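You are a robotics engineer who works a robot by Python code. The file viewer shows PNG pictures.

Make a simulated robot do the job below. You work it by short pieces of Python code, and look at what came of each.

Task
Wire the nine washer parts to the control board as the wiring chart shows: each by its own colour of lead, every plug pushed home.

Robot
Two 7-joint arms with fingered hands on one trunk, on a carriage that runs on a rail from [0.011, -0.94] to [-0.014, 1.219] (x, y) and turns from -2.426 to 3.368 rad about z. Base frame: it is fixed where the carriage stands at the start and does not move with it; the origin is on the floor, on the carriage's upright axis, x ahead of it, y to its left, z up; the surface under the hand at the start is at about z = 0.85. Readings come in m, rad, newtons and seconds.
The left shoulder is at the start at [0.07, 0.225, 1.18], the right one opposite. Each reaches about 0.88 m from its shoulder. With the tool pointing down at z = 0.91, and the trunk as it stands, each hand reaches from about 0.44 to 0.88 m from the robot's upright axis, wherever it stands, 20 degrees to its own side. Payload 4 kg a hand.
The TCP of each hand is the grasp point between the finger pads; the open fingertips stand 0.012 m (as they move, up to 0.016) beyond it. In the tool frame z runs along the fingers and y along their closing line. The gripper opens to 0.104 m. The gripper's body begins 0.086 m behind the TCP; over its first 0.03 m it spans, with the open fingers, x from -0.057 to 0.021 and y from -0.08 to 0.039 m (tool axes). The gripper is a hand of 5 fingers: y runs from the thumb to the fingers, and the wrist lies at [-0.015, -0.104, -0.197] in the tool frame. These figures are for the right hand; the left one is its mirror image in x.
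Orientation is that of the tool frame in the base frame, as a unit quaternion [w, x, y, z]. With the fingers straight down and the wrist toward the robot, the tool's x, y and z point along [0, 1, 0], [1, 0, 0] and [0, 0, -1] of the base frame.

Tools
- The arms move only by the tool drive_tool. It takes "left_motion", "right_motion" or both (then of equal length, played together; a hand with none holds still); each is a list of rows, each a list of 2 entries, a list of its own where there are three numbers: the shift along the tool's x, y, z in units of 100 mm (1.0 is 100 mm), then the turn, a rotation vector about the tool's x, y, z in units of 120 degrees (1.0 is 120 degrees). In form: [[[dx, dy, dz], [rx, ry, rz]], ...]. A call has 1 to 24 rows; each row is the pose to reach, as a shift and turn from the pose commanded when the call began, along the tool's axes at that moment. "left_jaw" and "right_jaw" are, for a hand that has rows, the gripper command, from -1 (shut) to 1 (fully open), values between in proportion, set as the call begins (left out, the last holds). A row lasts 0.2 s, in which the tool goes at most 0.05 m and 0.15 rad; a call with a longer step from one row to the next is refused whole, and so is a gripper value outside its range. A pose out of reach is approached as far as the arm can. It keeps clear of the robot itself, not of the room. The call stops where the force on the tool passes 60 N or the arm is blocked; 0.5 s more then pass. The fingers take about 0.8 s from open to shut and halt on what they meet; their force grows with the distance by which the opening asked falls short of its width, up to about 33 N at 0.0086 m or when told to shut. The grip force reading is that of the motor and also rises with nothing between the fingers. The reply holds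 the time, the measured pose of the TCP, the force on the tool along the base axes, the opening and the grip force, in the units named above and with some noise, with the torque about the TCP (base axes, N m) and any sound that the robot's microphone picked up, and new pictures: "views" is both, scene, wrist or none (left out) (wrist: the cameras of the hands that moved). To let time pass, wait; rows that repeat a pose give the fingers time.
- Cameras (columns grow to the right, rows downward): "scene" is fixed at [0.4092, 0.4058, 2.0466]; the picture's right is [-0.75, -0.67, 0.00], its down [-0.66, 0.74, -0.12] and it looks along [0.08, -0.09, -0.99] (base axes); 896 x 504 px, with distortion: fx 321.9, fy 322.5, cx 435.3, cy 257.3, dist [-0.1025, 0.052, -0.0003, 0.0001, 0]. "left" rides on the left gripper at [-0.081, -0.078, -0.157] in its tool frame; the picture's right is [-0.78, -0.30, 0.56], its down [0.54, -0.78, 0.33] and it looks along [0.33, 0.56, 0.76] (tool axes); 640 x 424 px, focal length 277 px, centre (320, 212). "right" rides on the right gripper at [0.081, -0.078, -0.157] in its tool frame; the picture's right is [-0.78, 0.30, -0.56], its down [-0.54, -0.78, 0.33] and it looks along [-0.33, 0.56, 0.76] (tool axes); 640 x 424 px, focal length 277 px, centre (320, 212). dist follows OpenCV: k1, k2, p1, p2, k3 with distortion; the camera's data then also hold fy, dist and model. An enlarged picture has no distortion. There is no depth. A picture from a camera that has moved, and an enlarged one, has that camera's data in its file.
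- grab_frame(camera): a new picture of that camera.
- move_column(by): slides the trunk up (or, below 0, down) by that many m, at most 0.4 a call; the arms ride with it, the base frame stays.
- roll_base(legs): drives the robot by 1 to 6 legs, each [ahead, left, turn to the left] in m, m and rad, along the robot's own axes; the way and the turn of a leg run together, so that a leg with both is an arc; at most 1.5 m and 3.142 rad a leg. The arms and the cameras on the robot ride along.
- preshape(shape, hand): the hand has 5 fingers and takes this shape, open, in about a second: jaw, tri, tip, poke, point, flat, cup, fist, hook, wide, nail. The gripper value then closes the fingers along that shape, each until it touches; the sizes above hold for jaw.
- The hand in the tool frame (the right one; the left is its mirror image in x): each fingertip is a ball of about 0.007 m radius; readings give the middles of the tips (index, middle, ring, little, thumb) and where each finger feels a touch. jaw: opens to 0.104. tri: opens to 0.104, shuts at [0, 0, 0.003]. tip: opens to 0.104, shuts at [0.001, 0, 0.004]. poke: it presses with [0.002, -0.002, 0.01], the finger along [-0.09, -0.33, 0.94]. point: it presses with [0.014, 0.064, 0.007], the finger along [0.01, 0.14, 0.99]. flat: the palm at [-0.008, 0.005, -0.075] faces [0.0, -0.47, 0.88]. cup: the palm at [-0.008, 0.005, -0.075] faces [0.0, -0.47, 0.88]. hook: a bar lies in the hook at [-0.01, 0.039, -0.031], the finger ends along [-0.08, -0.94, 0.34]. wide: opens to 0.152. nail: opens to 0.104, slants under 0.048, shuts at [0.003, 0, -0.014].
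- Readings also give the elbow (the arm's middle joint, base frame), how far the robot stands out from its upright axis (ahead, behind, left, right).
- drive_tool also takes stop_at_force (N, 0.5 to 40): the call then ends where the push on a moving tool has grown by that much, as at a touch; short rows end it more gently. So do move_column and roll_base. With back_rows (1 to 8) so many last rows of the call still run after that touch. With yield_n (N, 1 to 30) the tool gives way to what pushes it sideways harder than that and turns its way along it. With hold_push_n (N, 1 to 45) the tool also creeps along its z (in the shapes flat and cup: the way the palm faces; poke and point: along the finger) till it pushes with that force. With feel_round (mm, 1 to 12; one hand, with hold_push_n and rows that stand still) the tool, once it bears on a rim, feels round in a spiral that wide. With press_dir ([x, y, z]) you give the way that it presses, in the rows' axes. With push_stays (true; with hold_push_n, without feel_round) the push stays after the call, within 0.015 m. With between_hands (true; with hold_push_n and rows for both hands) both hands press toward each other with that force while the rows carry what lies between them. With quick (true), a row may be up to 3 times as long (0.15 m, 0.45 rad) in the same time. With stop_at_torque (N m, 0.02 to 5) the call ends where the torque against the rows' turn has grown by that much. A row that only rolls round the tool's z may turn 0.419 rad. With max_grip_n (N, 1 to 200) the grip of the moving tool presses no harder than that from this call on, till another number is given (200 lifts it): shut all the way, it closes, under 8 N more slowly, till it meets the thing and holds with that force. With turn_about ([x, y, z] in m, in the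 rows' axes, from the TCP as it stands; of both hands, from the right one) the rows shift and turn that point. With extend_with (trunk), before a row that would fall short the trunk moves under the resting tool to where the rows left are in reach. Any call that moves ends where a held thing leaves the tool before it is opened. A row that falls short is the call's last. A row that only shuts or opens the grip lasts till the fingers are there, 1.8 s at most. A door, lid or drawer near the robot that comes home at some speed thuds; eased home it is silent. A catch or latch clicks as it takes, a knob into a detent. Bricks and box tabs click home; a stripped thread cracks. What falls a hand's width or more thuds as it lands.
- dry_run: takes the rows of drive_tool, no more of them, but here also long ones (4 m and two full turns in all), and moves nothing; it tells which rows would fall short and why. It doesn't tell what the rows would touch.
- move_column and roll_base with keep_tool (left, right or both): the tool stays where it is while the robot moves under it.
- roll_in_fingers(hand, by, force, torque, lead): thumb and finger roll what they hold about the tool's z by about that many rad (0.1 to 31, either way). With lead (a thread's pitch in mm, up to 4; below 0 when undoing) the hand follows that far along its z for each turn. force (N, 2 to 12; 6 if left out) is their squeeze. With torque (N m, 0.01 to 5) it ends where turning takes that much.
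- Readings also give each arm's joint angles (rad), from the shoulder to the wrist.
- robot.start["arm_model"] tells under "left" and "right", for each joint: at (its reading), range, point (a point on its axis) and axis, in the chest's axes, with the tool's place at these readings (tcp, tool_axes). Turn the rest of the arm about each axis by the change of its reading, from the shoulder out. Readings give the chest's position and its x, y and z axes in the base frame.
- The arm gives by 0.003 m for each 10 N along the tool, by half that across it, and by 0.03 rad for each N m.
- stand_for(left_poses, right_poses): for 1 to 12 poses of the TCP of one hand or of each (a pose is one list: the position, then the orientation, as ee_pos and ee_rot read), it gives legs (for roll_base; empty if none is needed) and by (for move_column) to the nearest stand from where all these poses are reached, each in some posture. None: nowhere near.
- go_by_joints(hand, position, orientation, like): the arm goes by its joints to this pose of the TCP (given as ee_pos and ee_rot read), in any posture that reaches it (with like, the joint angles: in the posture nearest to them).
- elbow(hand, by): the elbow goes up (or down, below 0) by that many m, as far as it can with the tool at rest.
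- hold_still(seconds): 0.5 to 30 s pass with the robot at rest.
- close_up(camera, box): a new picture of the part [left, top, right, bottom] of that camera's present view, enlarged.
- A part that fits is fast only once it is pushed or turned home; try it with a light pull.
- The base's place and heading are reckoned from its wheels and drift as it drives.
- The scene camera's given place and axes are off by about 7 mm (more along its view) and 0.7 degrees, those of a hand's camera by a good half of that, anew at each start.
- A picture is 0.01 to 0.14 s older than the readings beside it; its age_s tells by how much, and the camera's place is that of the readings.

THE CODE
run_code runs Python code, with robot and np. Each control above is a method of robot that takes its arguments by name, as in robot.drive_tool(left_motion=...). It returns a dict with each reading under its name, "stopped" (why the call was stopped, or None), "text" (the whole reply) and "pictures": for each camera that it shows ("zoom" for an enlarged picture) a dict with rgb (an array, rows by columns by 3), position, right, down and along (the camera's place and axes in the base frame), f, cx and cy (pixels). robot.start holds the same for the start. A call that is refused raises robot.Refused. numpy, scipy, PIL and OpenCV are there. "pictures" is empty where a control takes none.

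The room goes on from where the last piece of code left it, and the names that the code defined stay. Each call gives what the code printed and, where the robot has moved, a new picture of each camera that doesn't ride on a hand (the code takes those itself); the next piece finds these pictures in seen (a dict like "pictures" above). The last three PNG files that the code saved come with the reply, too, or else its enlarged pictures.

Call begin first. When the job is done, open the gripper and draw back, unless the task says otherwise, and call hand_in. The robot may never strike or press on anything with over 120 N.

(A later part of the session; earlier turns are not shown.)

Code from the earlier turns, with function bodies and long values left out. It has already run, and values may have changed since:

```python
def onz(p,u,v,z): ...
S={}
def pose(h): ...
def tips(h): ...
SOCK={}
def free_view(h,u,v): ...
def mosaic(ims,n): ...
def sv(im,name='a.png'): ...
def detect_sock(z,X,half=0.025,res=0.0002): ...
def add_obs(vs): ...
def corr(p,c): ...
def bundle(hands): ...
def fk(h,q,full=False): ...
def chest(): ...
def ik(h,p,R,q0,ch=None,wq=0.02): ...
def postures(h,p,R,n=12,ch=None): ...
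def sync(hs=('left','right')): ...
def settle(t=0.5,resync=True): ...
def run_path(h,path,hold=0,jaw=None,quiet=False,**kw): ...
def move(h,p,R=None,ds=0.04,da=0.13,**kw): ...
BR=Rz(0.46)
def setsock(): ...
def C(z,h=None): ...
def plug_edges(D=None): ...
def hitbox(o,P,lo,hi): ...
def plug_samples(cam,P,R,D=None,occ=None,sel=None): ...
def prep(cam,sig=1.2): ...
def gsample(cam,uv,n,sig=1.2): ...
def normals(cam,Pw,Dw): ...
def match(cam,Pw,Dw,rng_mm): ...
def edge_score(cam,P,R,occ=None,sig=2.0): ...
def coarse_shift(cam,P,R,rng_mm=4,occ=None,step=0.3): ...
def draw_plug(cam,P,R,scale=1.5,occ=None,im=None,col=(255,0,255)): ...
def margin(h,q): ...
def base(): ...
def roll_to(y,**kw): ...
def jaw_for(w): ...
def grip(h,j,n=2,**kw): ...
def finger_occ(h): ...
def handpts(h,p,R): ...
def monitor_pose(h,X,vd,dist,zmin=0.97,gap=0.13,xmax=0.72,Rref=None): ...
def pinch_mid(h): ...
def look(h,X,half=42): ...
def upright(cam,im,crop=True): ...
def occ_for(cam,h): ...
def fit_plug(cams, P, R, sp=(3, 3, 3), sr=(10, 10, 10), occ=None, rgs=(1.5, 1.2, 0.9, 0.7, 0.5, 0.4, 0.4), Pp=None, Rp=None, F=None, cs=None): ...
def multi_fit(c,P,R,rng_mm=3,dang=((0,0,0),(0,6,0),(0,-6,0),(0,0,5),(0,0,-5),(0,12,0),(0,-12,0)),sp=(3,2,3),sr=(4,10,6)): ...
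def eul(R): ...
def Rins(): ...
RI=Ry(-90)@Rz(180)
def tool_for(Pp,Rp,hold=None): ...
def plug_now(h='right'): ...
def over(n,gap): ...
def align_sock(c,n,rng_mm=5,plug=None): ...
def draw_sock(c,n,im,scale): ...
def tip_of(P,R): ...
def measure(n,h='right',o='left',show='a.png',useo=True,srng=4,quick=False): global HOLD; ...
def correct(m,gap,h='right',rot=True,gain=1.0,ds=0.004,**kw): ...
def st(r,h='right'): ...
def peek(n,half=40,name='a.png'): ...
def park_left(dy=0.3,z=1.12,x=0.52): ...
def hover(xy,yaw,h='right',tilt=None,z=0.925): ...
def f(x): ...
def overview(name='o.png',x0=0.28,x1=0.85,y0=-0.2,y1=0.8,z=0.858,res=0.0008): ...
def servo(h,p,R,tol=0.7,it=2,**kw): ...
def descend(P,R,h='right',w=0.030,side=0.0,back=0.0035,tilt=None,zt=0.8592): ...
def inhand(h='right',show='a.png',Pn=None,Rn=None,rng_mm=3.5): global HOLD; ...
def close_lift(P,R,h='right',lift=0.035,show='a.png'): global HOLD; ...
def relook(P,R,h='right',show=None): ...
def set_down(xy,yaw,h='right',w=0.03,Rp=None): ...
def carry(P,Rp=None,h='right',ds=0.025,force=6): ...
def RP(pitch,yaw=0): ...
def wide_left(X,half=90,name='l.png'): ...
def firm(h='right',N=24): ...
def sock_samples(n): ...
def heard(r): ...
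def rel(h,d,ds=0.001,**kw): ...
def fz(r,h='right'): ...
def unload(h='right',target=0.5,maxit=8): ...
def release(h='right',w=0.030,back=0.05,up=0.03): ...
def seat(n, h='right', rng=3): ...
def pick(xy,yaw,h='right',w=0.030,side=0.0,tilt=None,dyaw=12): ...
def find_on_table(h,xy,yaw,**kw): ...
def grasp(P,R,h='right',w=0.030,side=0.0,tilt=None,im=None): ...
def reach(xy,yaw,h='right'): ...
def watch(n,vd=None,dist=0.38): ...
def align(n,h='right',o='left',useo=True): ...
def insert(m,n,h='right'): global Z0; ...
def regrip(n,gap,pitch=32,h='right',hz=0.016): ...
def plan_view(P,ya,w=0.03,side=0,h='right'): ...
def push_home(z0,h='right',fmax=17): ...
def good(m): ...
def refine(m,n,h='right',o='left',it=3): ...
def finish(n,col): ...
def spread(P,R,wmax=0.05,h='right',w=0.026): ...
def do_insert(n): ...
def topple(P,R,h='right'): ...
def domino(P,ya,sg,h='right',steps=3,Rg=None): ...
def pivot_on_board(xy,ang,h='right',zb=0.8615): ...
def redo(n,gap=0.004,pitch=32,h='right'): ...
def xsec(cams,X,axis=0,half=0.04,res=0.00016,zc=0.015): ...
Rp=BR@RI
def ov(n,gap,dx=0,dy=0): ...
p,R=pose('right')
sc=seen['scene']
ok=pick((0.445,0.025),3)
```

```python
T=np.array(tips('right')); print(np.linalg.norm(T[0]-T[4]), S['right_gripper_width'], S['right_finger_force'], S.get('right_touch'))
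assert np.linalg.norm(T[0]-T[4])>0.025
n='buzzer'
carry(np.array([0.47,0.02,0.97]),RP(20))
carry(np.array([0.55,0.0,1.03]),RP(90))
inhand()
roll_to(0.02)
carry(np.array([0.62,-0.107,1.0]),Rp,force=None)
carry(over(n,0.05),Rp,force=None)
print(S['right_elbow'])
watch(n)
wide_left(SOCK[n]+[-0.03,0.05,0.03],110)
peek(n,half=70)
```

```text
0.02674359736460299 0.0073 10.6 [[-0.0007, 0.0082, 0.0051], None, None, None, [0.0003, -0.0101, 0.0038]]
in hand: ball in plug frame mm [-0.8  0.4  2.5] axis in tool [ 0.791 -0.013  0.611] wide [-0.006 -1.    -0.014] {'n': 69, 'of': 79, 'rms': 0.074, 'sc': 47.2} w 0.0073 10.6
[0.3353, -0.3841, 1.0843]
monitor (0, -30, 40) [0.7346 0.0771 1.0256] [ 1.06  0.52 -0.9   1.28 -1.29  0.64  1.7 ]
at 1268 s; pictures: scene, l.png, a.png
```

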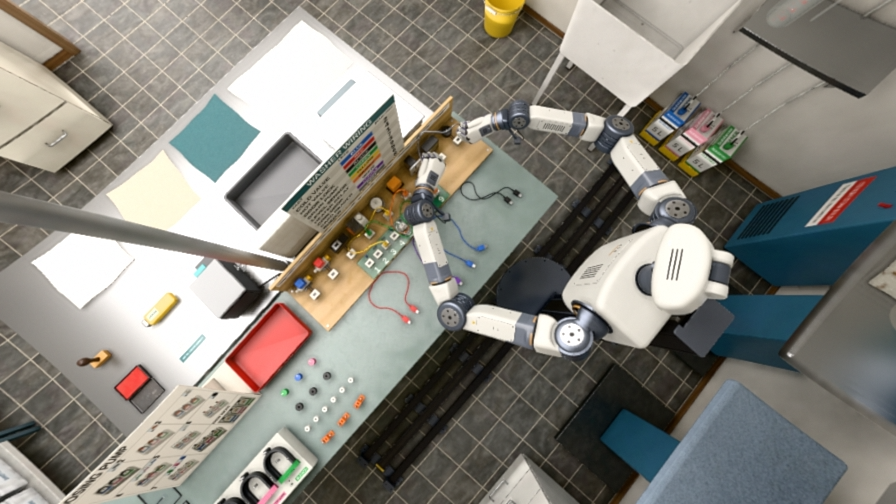

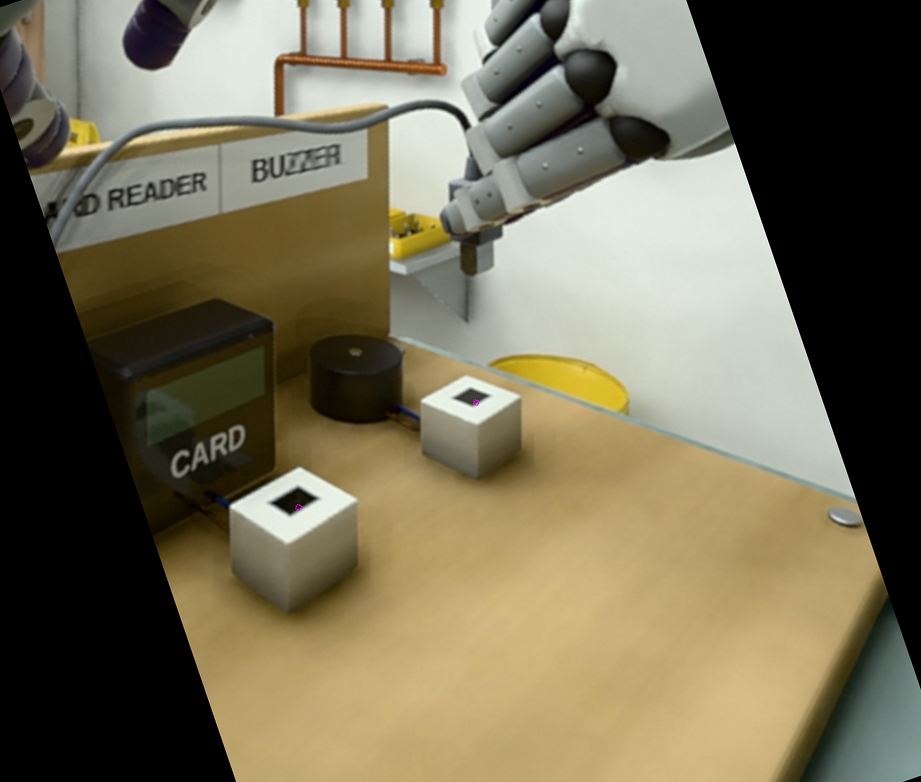

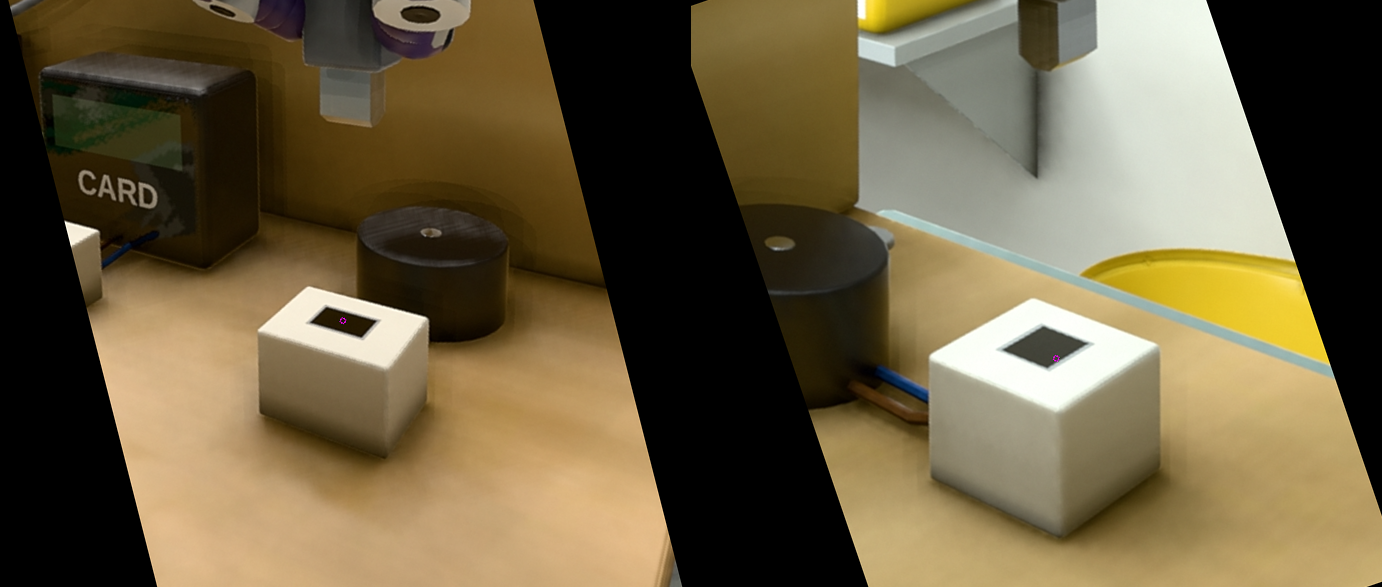

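```python
m=do_insert('buzzer')
```

```text
in hand: ball in plug frame mm [-1.9 -0.5  1.5] axis in tool [ 0.781 -0.004  0.625] wide [ 0.024 -0.999 -0.037] {'n': 74, 'of': 87, 'rms': 0.1, 'sc': 51.3} w 0.0077 10.5
buzzer tip off mm [-0.05 -0.07 13.62] ang [-1.8  1.2  2.3] {'n': 124, 'of': 146, 'rms': 0.081, 'sc': 88.9, 't': np.float64(-2.0)} sock [([-0.0, -0.3, -0.7], 0.23), ([1.3, 1.3, 1.9], 0.21)]
buzzer tip off mm [-0.68 -0.36  4.92] ang [-0.4  0.5  0.5] {'n': 124, 'of': 136, 'rms': 0.09, 'sc': 86.8, 't': np.float64(2.0)} sock [([-0.5, 0.9, 0.4], 0.2), ([1.3, 1.3, 2.0], 0.16)]
pos [0.756, -0.1057, 0.9057] F [0.7, -0.6, -1.3] None M [-0.03, -0.01, -0.04] w 0.0063 22.3 []
entered 7.7
  push depth 8.3 F [-0.45 -0.6   4.23] thumb dx -0.9 [] 
  push depth 12.4 F [-0.73 -1.25  7.83] thumb dx -2.2 [] 
  push depth 12.1 F [-0.66 -0.67 11.29] thumb dx -1.6 [] 
  push depth 14.3 F [ 0.08 -1.7  13.43] thumb dx -2.3 [] 
  push depth 15.5 F [ 0.29 -2.3  13.78] thumb dx -1.4 ['heard: snap'] 
(True, np.float64(15.50000000000007))
at 1284 s; pictures: scene, b.png, a.png, c.png
```

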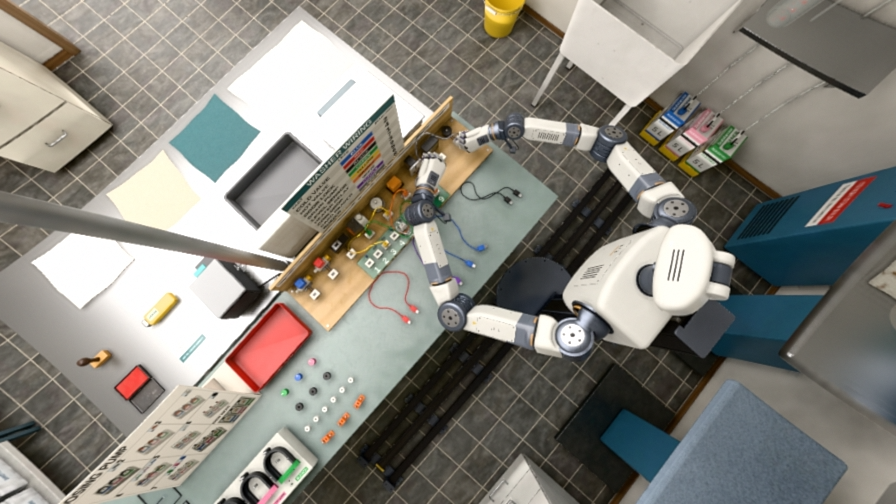

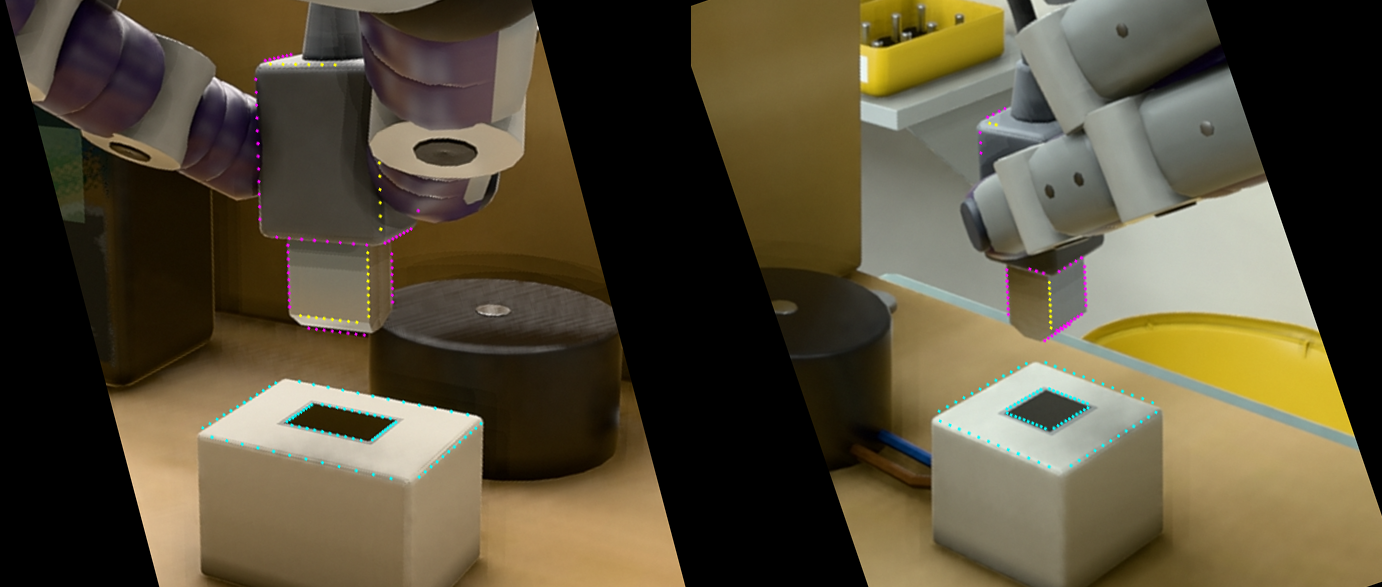

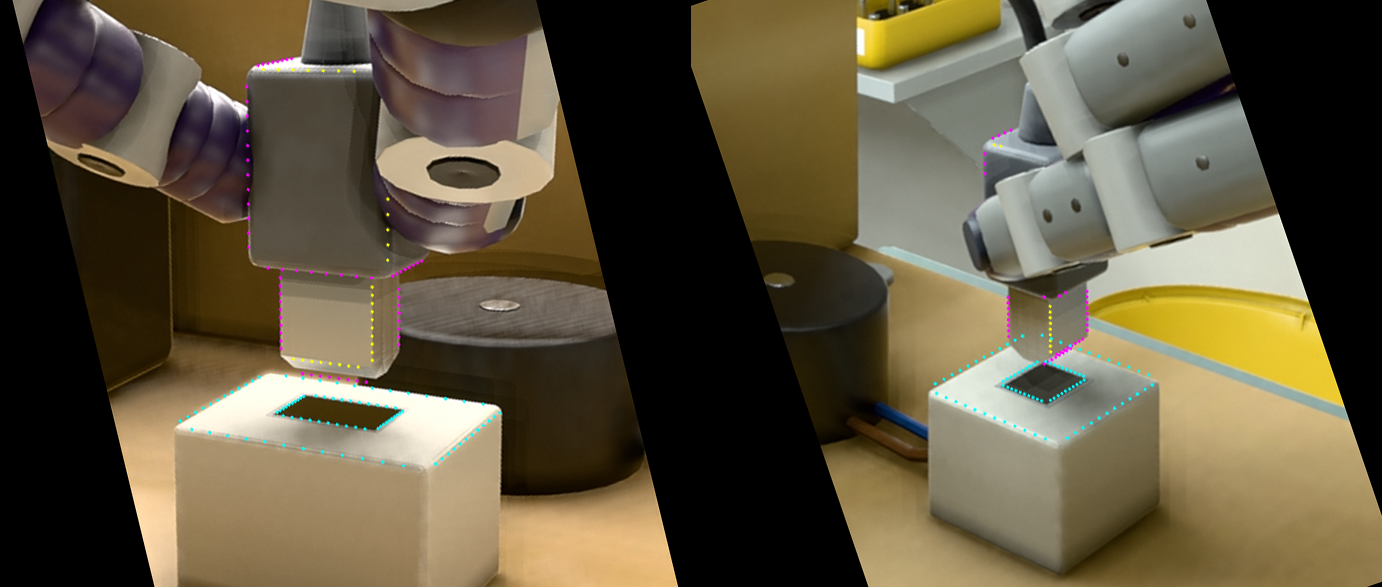

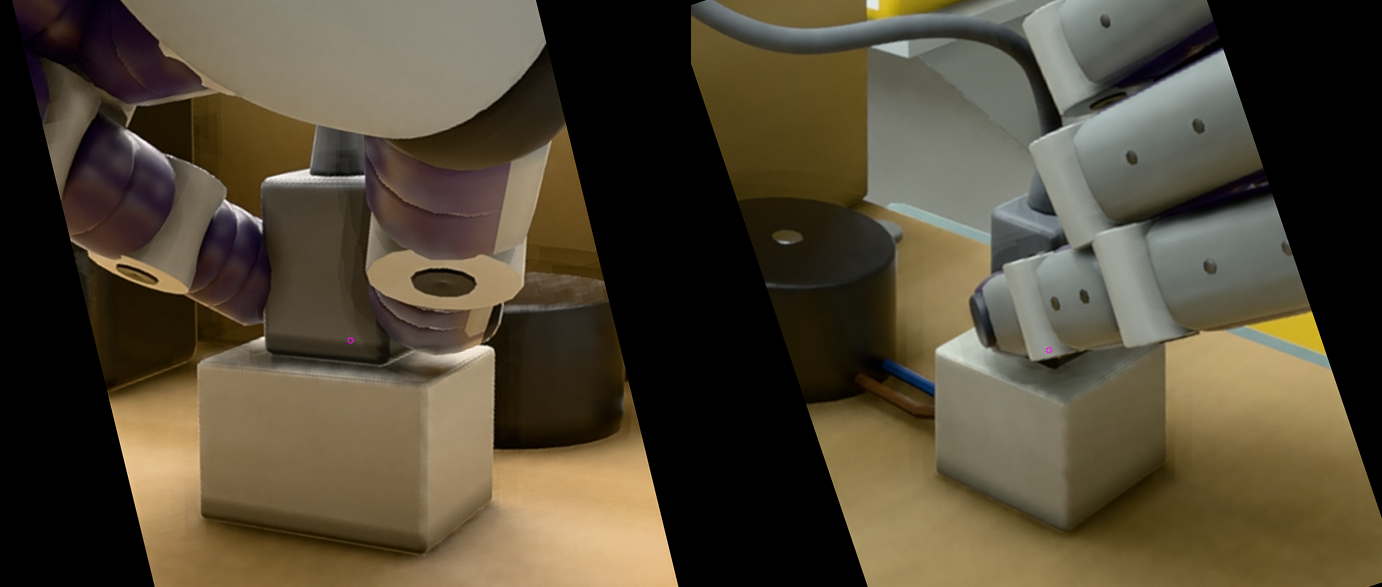

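```python
finish('buzzer','grey')
p,R=pose('right')
move('right',np.array([0.55,-0.08,1.06]),R)
park_left()
roll_to(0.37)
p,R=pose('right')
move('right',np.array([0.50,0.12,1.08]),R)
overview(y0=-0.2,y1=0.6)
```

```text
unload 0.8981 8.03 []
  unload 0.8985 4.45 []
  unload 0.8986 2.73 []
  unload 0.8985 2.35 []
  unload 0.8993 1.1 []
buzzer seat: plug offset mm [-0.1  0.2 -0.4] {'n': 69, 'of': 77, 'rms': 0.092, 'sc': 43.0} 0.15
buzzer seat: plug offset mm [-0.3 -0.2 -1.1] {'n': 68, 'of': 70, 'rms': 0.059, 'sc': 45.5} 0.15
at 1308 s; pictures: scene, a.png, o.png
```

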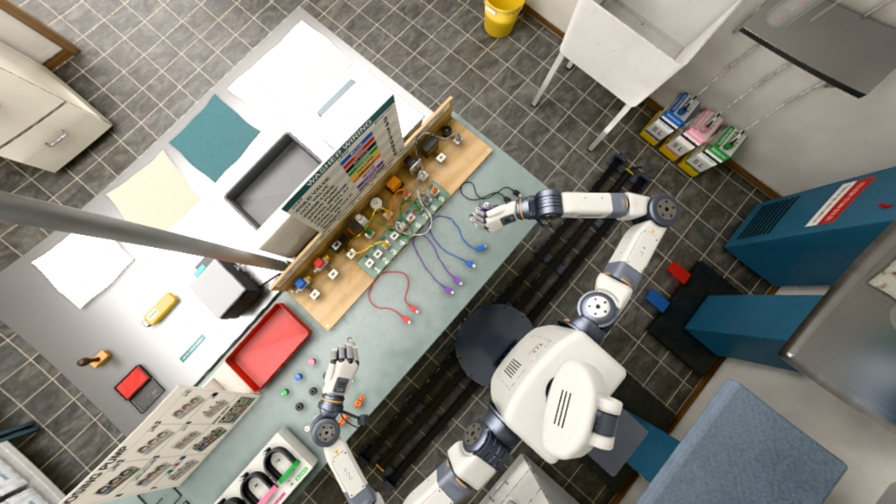

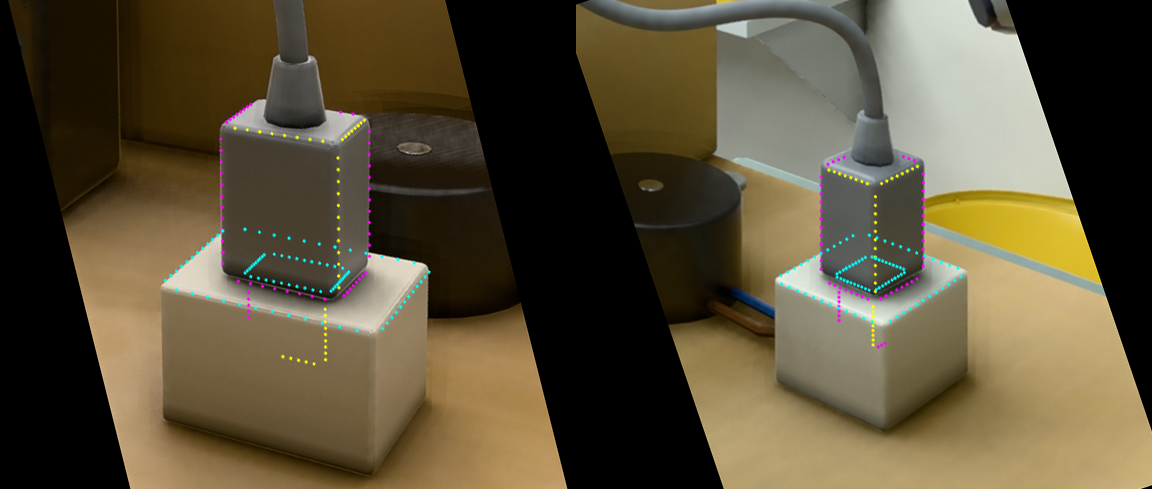

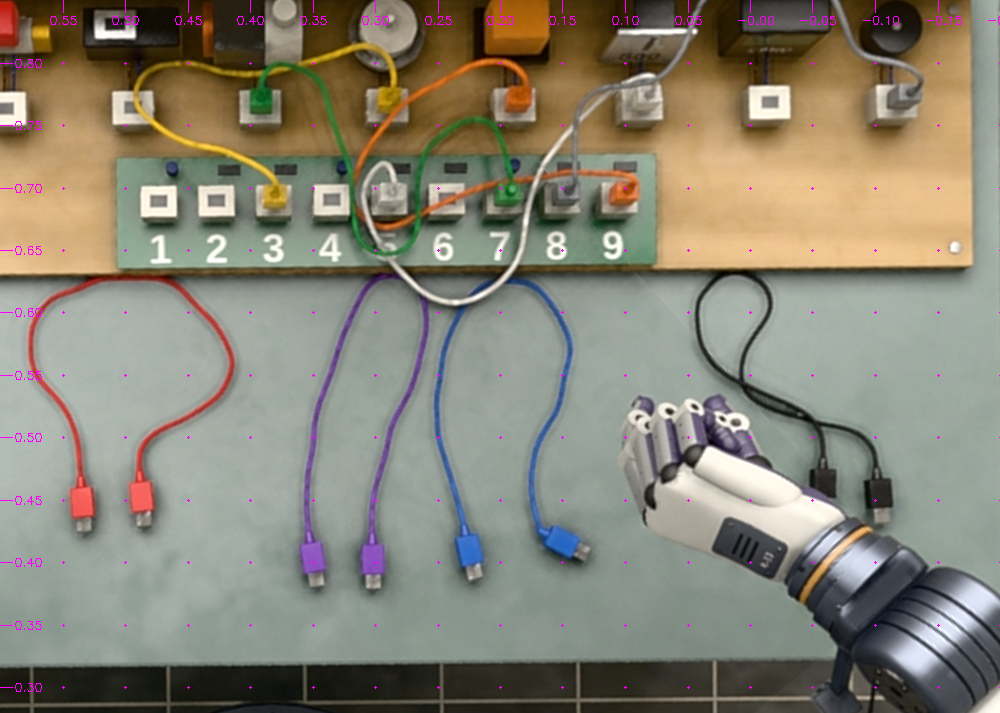

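```python
def held():
    T=np.array(tips('right')); d=np.linalg.norm(T[0]-T[4]); t=S.get('right_touch')
    return bool(d>0.024 and t is not None and t[0] is not None and t[4] is not None), round(float(d),4)
ok=pick((0.400,0.301),1)
print(ok,held())
```

```text
plug [0.3996 0.3005 0.856 ] yaw 1.3 [-178.7    0.7    0.2] {'n': 101, 'of': 108, 'rms': 0.059, 'sc': 72.2} 0.11
ball mid - plug (along back, side, up) mm [ 2.2 -0.1  3. ] ballz 0.8589 True touch [0] [-0.3, 0.6, 1.3]
relook: ball in plug frame [-3.1  0.7  2.3] moved [-0.9  0.6  0.6] {'n': 104, 'of': 116, 'rms': 0.066, 'sc': 73.7}
in hand: ball in plug frame mm [-2.2  1.   5.5] axis in tool [ 0.777 -0.008  0.63 ] wide [ 0.007 -1.    -0.021] {'n': 75, 'of': 89, 'rms': 0.069, 'sc': 56.7} w 0.0121 11.4
True (True, 0.0287)
at 1324 s; pictures: scene, b.png
```

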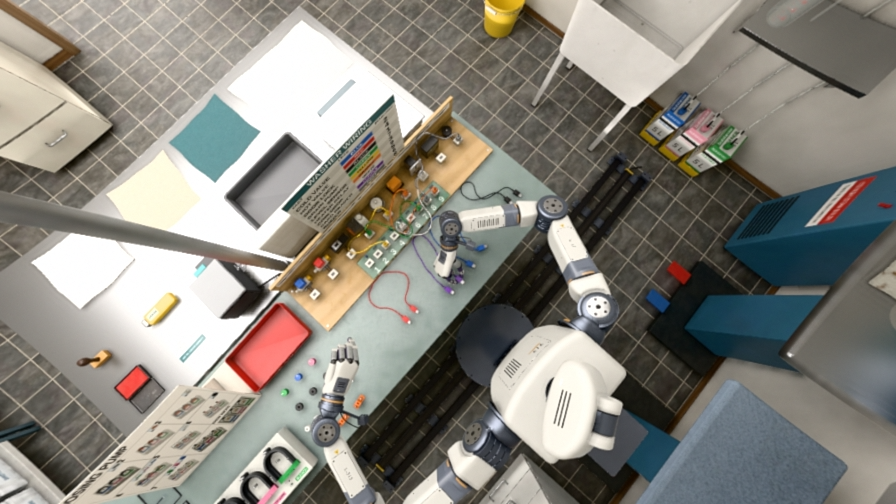

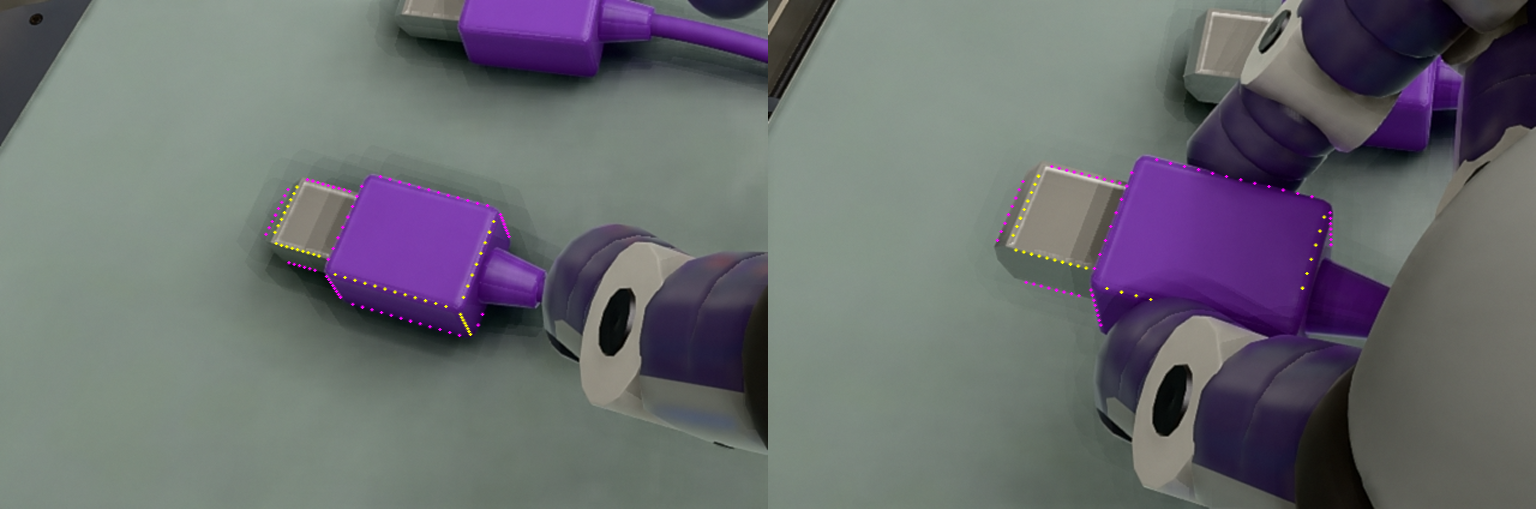

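```python
carry(np.array([0.385,0.29,0.915]),RP(0,5))
carry(np.array([0.40,0.20,0.92]),RP(0,12))
roll_to(0.24)
carry(np.array([0.43,0.045,0.90]),RP(0,15))
set_down((0.43,0.045),15)
p,R=pose('right')
move('right',p+[0.0,-0.12,0.12],R)
overview(y0=-0.2,y1=0.6)
```

```text
at 1345 s; pictures: scene, o.png
```

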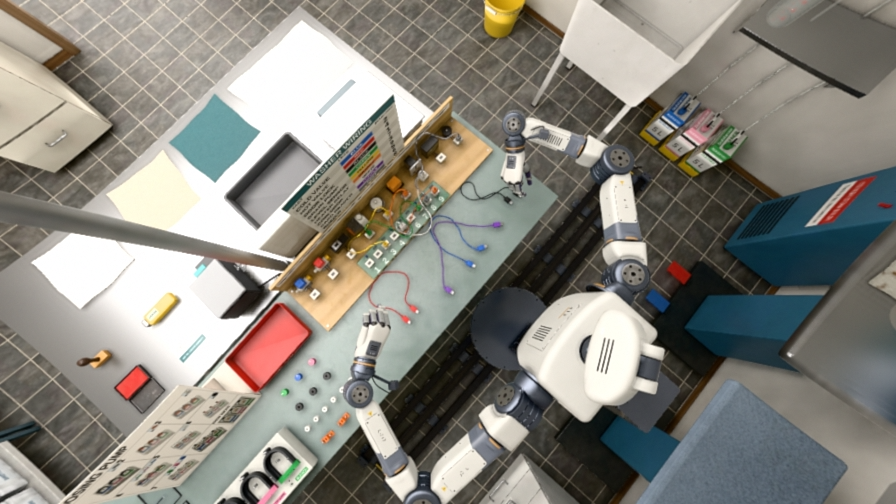

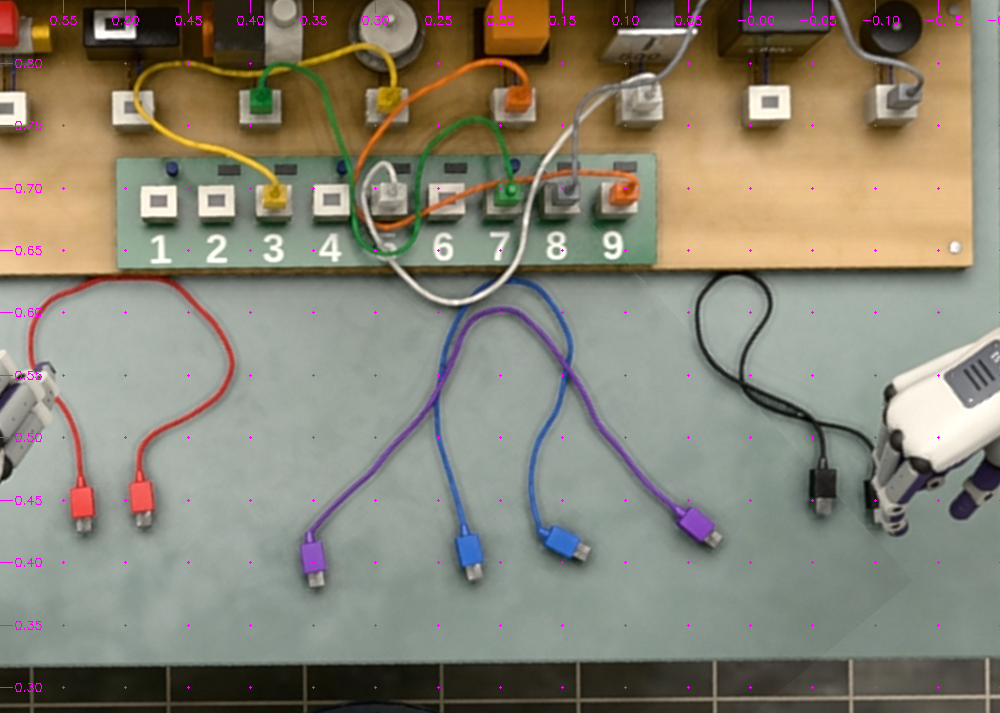

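```python
roll_to(0.39)
ok=pick((0.403,0.350),3)
print(ok,held())
if held()[0]:
    carry(np.array([0.42,0.33,0.93]),RP(0,-10))
    carry(np.array([0.485,0.215,0.92]),RP(0,-10))
    carry(np.array([0.49,0.21,0.875]),RP(0,-8))
    overview(y0=-0.2,y1=0.6)
    sv(robot.grab_frame(camera='right')['pictures']['right']['rgb'],'r.png')
```

```text
plug [0.4001 0.3501 0.8563] yaw 9.0 [-171.     0.6    0.3] {'n': 101, 'of': 108, 'rms': 0.057, 'sc': 73.1} 0.141
ball mid - plug (along back, side, up) mm [ 3.2 -1.3  3.9] ballz 0.8603 True touch [4] [-0.5, 0.5, 0.9]
relook: ball in plug frame [-3.8  0.9  1.8] moved [-0.5 -0.5  2.1] {'n': 104, 'of': 114, 'rms': 0.074, 'sc': 72.4}
relook: ball in plug frame [-3.  -2.7  2.9] moved [ 1.  -0.7 -1.5] {'n': 99, 'of': 108, 'rms': 0.068, 'sc': 68.1}
in hand: ball in plug frame mm [-2.5  1.1  4.8] axis in tool [ 0.77  -0.019  0.638] wide [-0.012 -1.    -0.015] {'n': 76, 'of': 87, 'rms': 0.082, 'sc': 54.9} w 0.0116 23.7
True (True, 0.0274)
at 1376 s; pictures: scene, b.png, o.png, r.png
```

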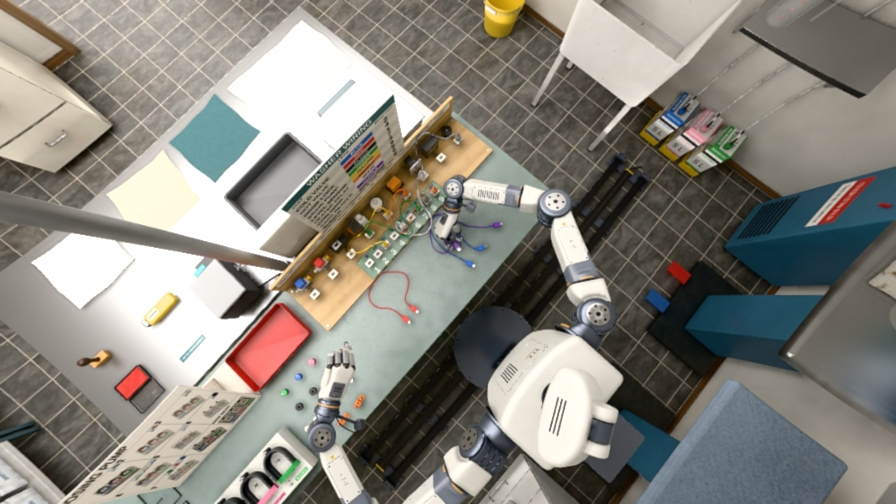

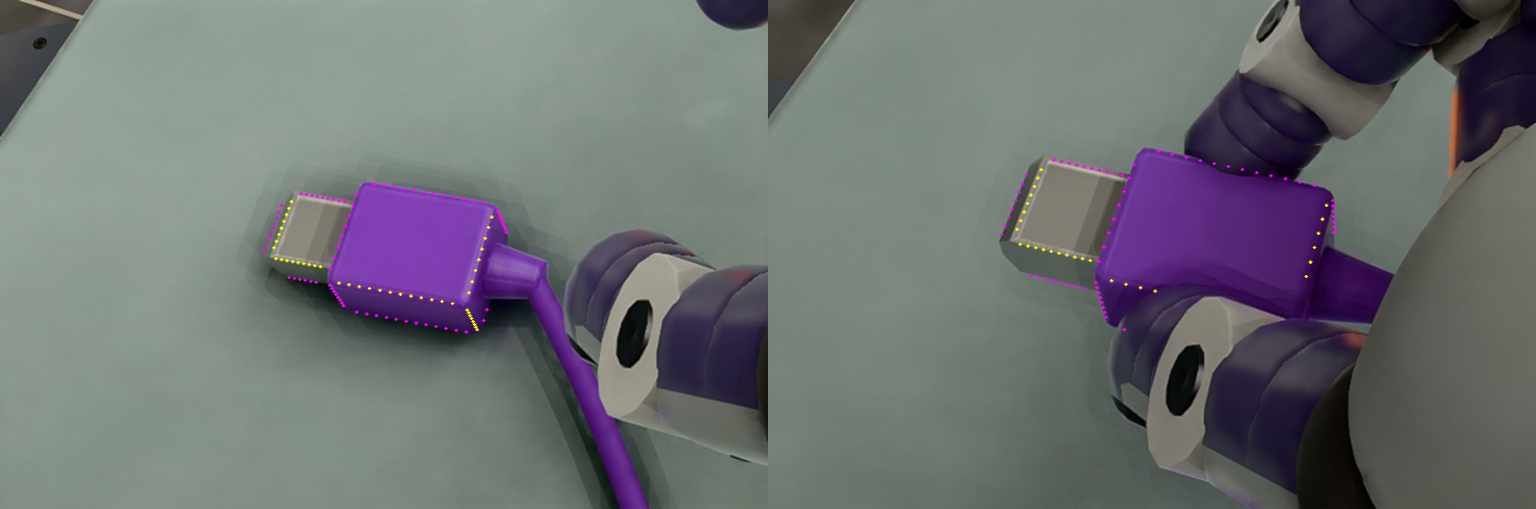

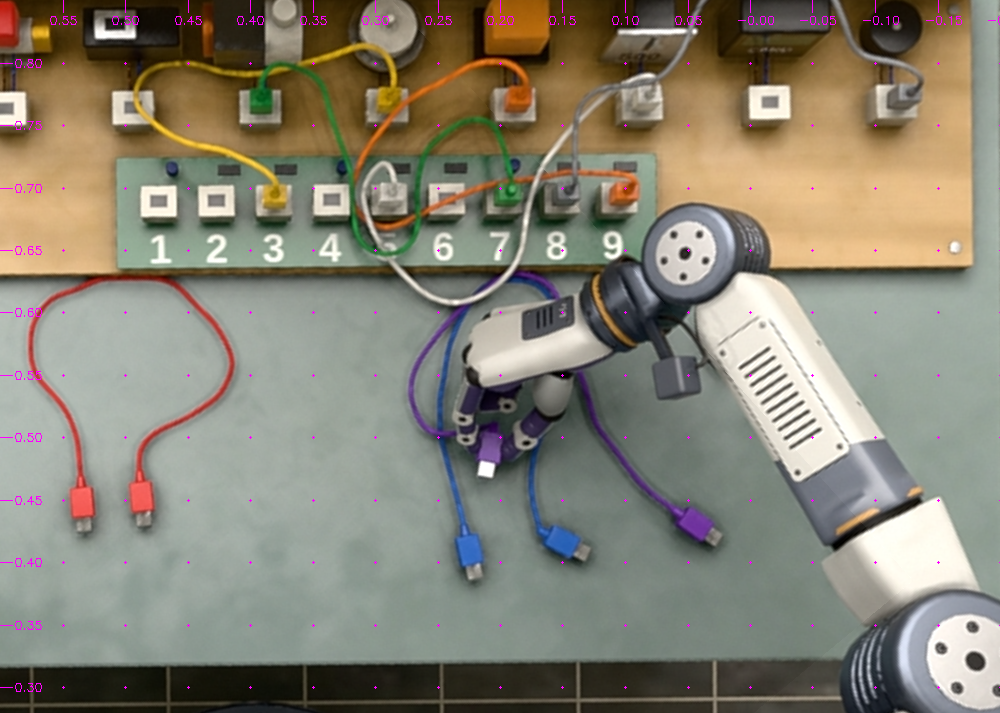

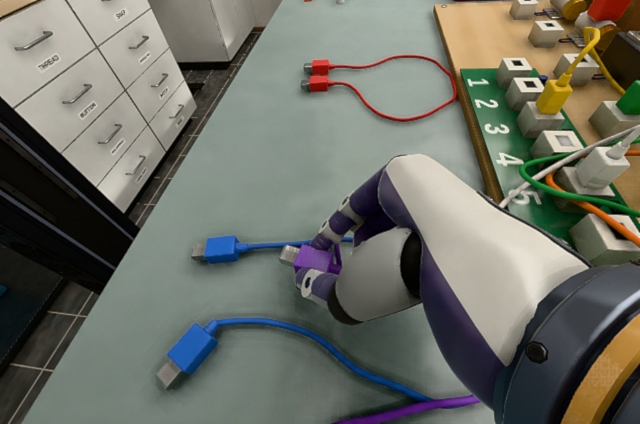

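```python
set_down((0.488,0.207),-8)
p,R=pose('right')
move('right',p+[0.0,-0.05,0.08],R)
roll_to(0.22)
print(reach((0.43,0.042),48))
ok=pick((0.430,0.042),48)
print(ok,held())
```

```text
every row is in reach
True
plug [0.4289 0.0407 0.8566] yaw 55.0 [-125.     0.2    0.9] {'n': 103, 'of': 109, 'rms': 0.066, 'sc': 72.7} 0.134
ball mid - plug (along back, side, up) mm [ 3.5 -1.4  3.6] ballz 0.8603 True touch [] [0.1, -0.2, 0.4]
relook: ball in plug frame [-2.4  1.7  2.7] moved [0.4 1.1 0.9] {'n': 105, 'of': 116, 'rms': 0.073, 'sc': 73.9}
in hand: ball in plug frame mm [-0.1  2.2  4.2] axis in tool [ 0.779 -0.027  0.626] wide [-0.022 -1.    -0.016] {'n': 74, 'of': 86, 'rms': 0.098, 'sc': 48.9} w 0.0138 11.2
True (True, 0.0277)
at 1403 s; pictures: scene, b.png
```

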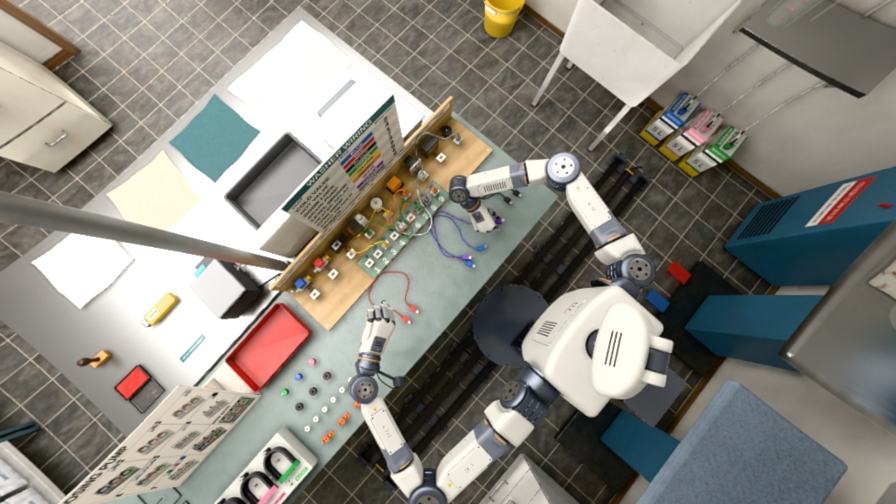

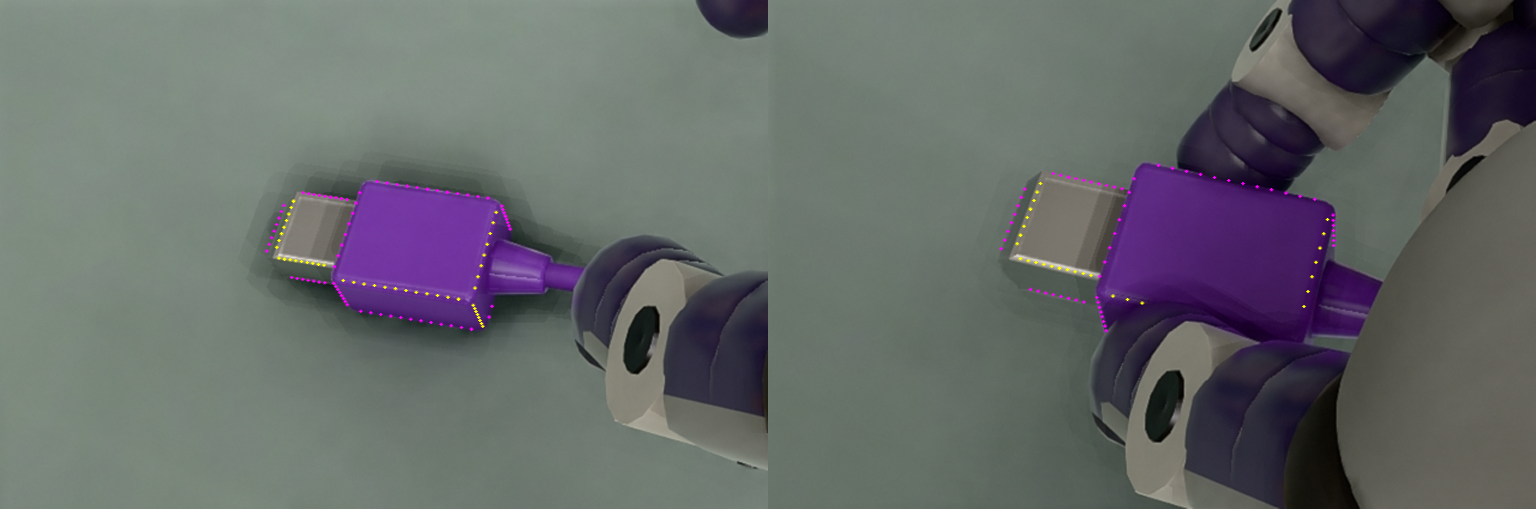

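```python
n='card'
carry(np.array([0.45,0.03,0.95]),RP(20,30))
carry(np.array([0.55,0.0,1.02]),RP(90))
overview(y0=-0.2,y1=0.6)
sv(robot.grab_frame(camera='right')['pictures']['right']['rgb'],'r.png')
```

```text
at 1411 s; pictures: scene, o.png, r.png
```

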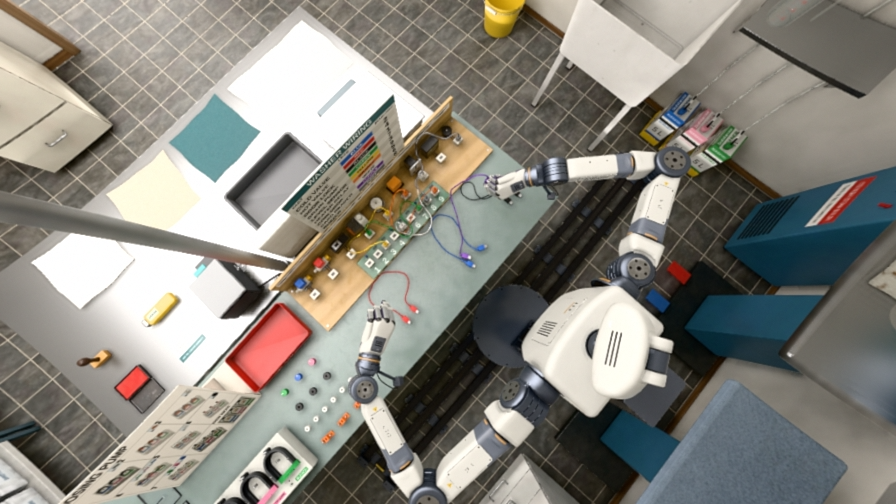

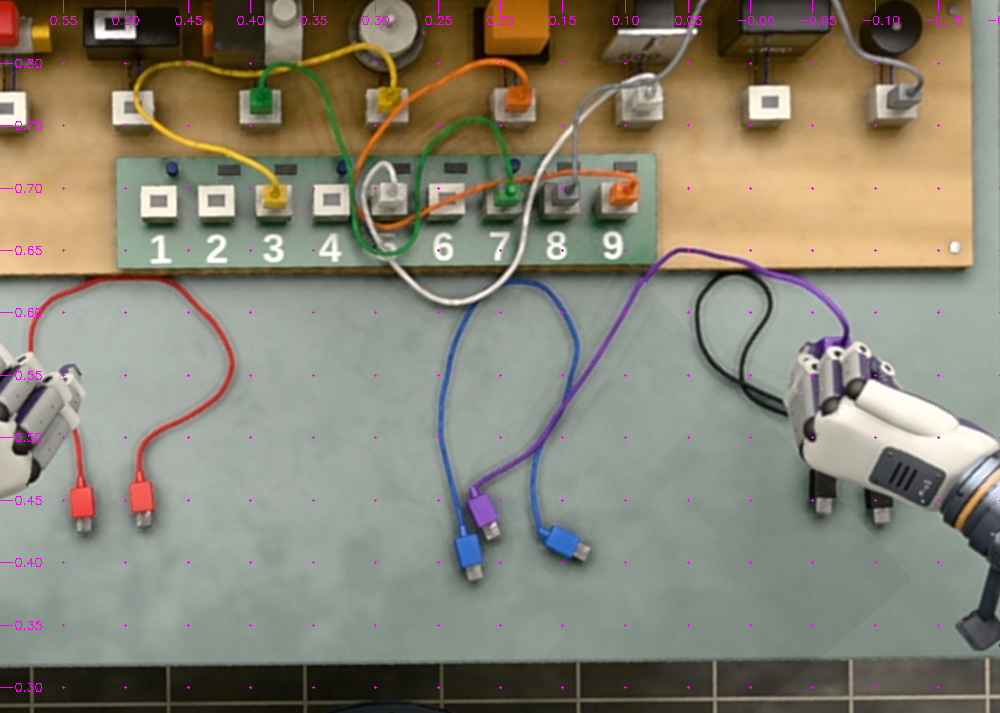

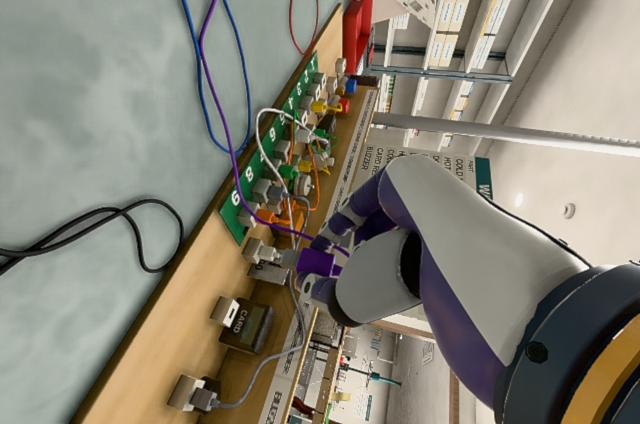

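```python
Rp=BR@RI
carry(np.array([0.58,0.02,0.95]),Rp,force=None)
roll_to(0.115,keep_tool='right')
settle()
carry(np.array([0.68,-0.005,0.945]),Rp,force=None,ds=0.015)
carry(over(n,0.035),Rp,force=None,ds=0.01)
overview(y0=-0.2,y1=0.6)
watch(n)
wide_left(SOCK[n]+[-0.03,0.03,0.03],110)
peek(n,half=70)
```

```text
monitor (0, -30, 40) [0.7338 0.1771 1.0256] [ 1.08  0.54 -0.97  1.27 -1.21  0.61  1.66]
at 1426 s; pictures: scene, o.png, l.png, a.png
```

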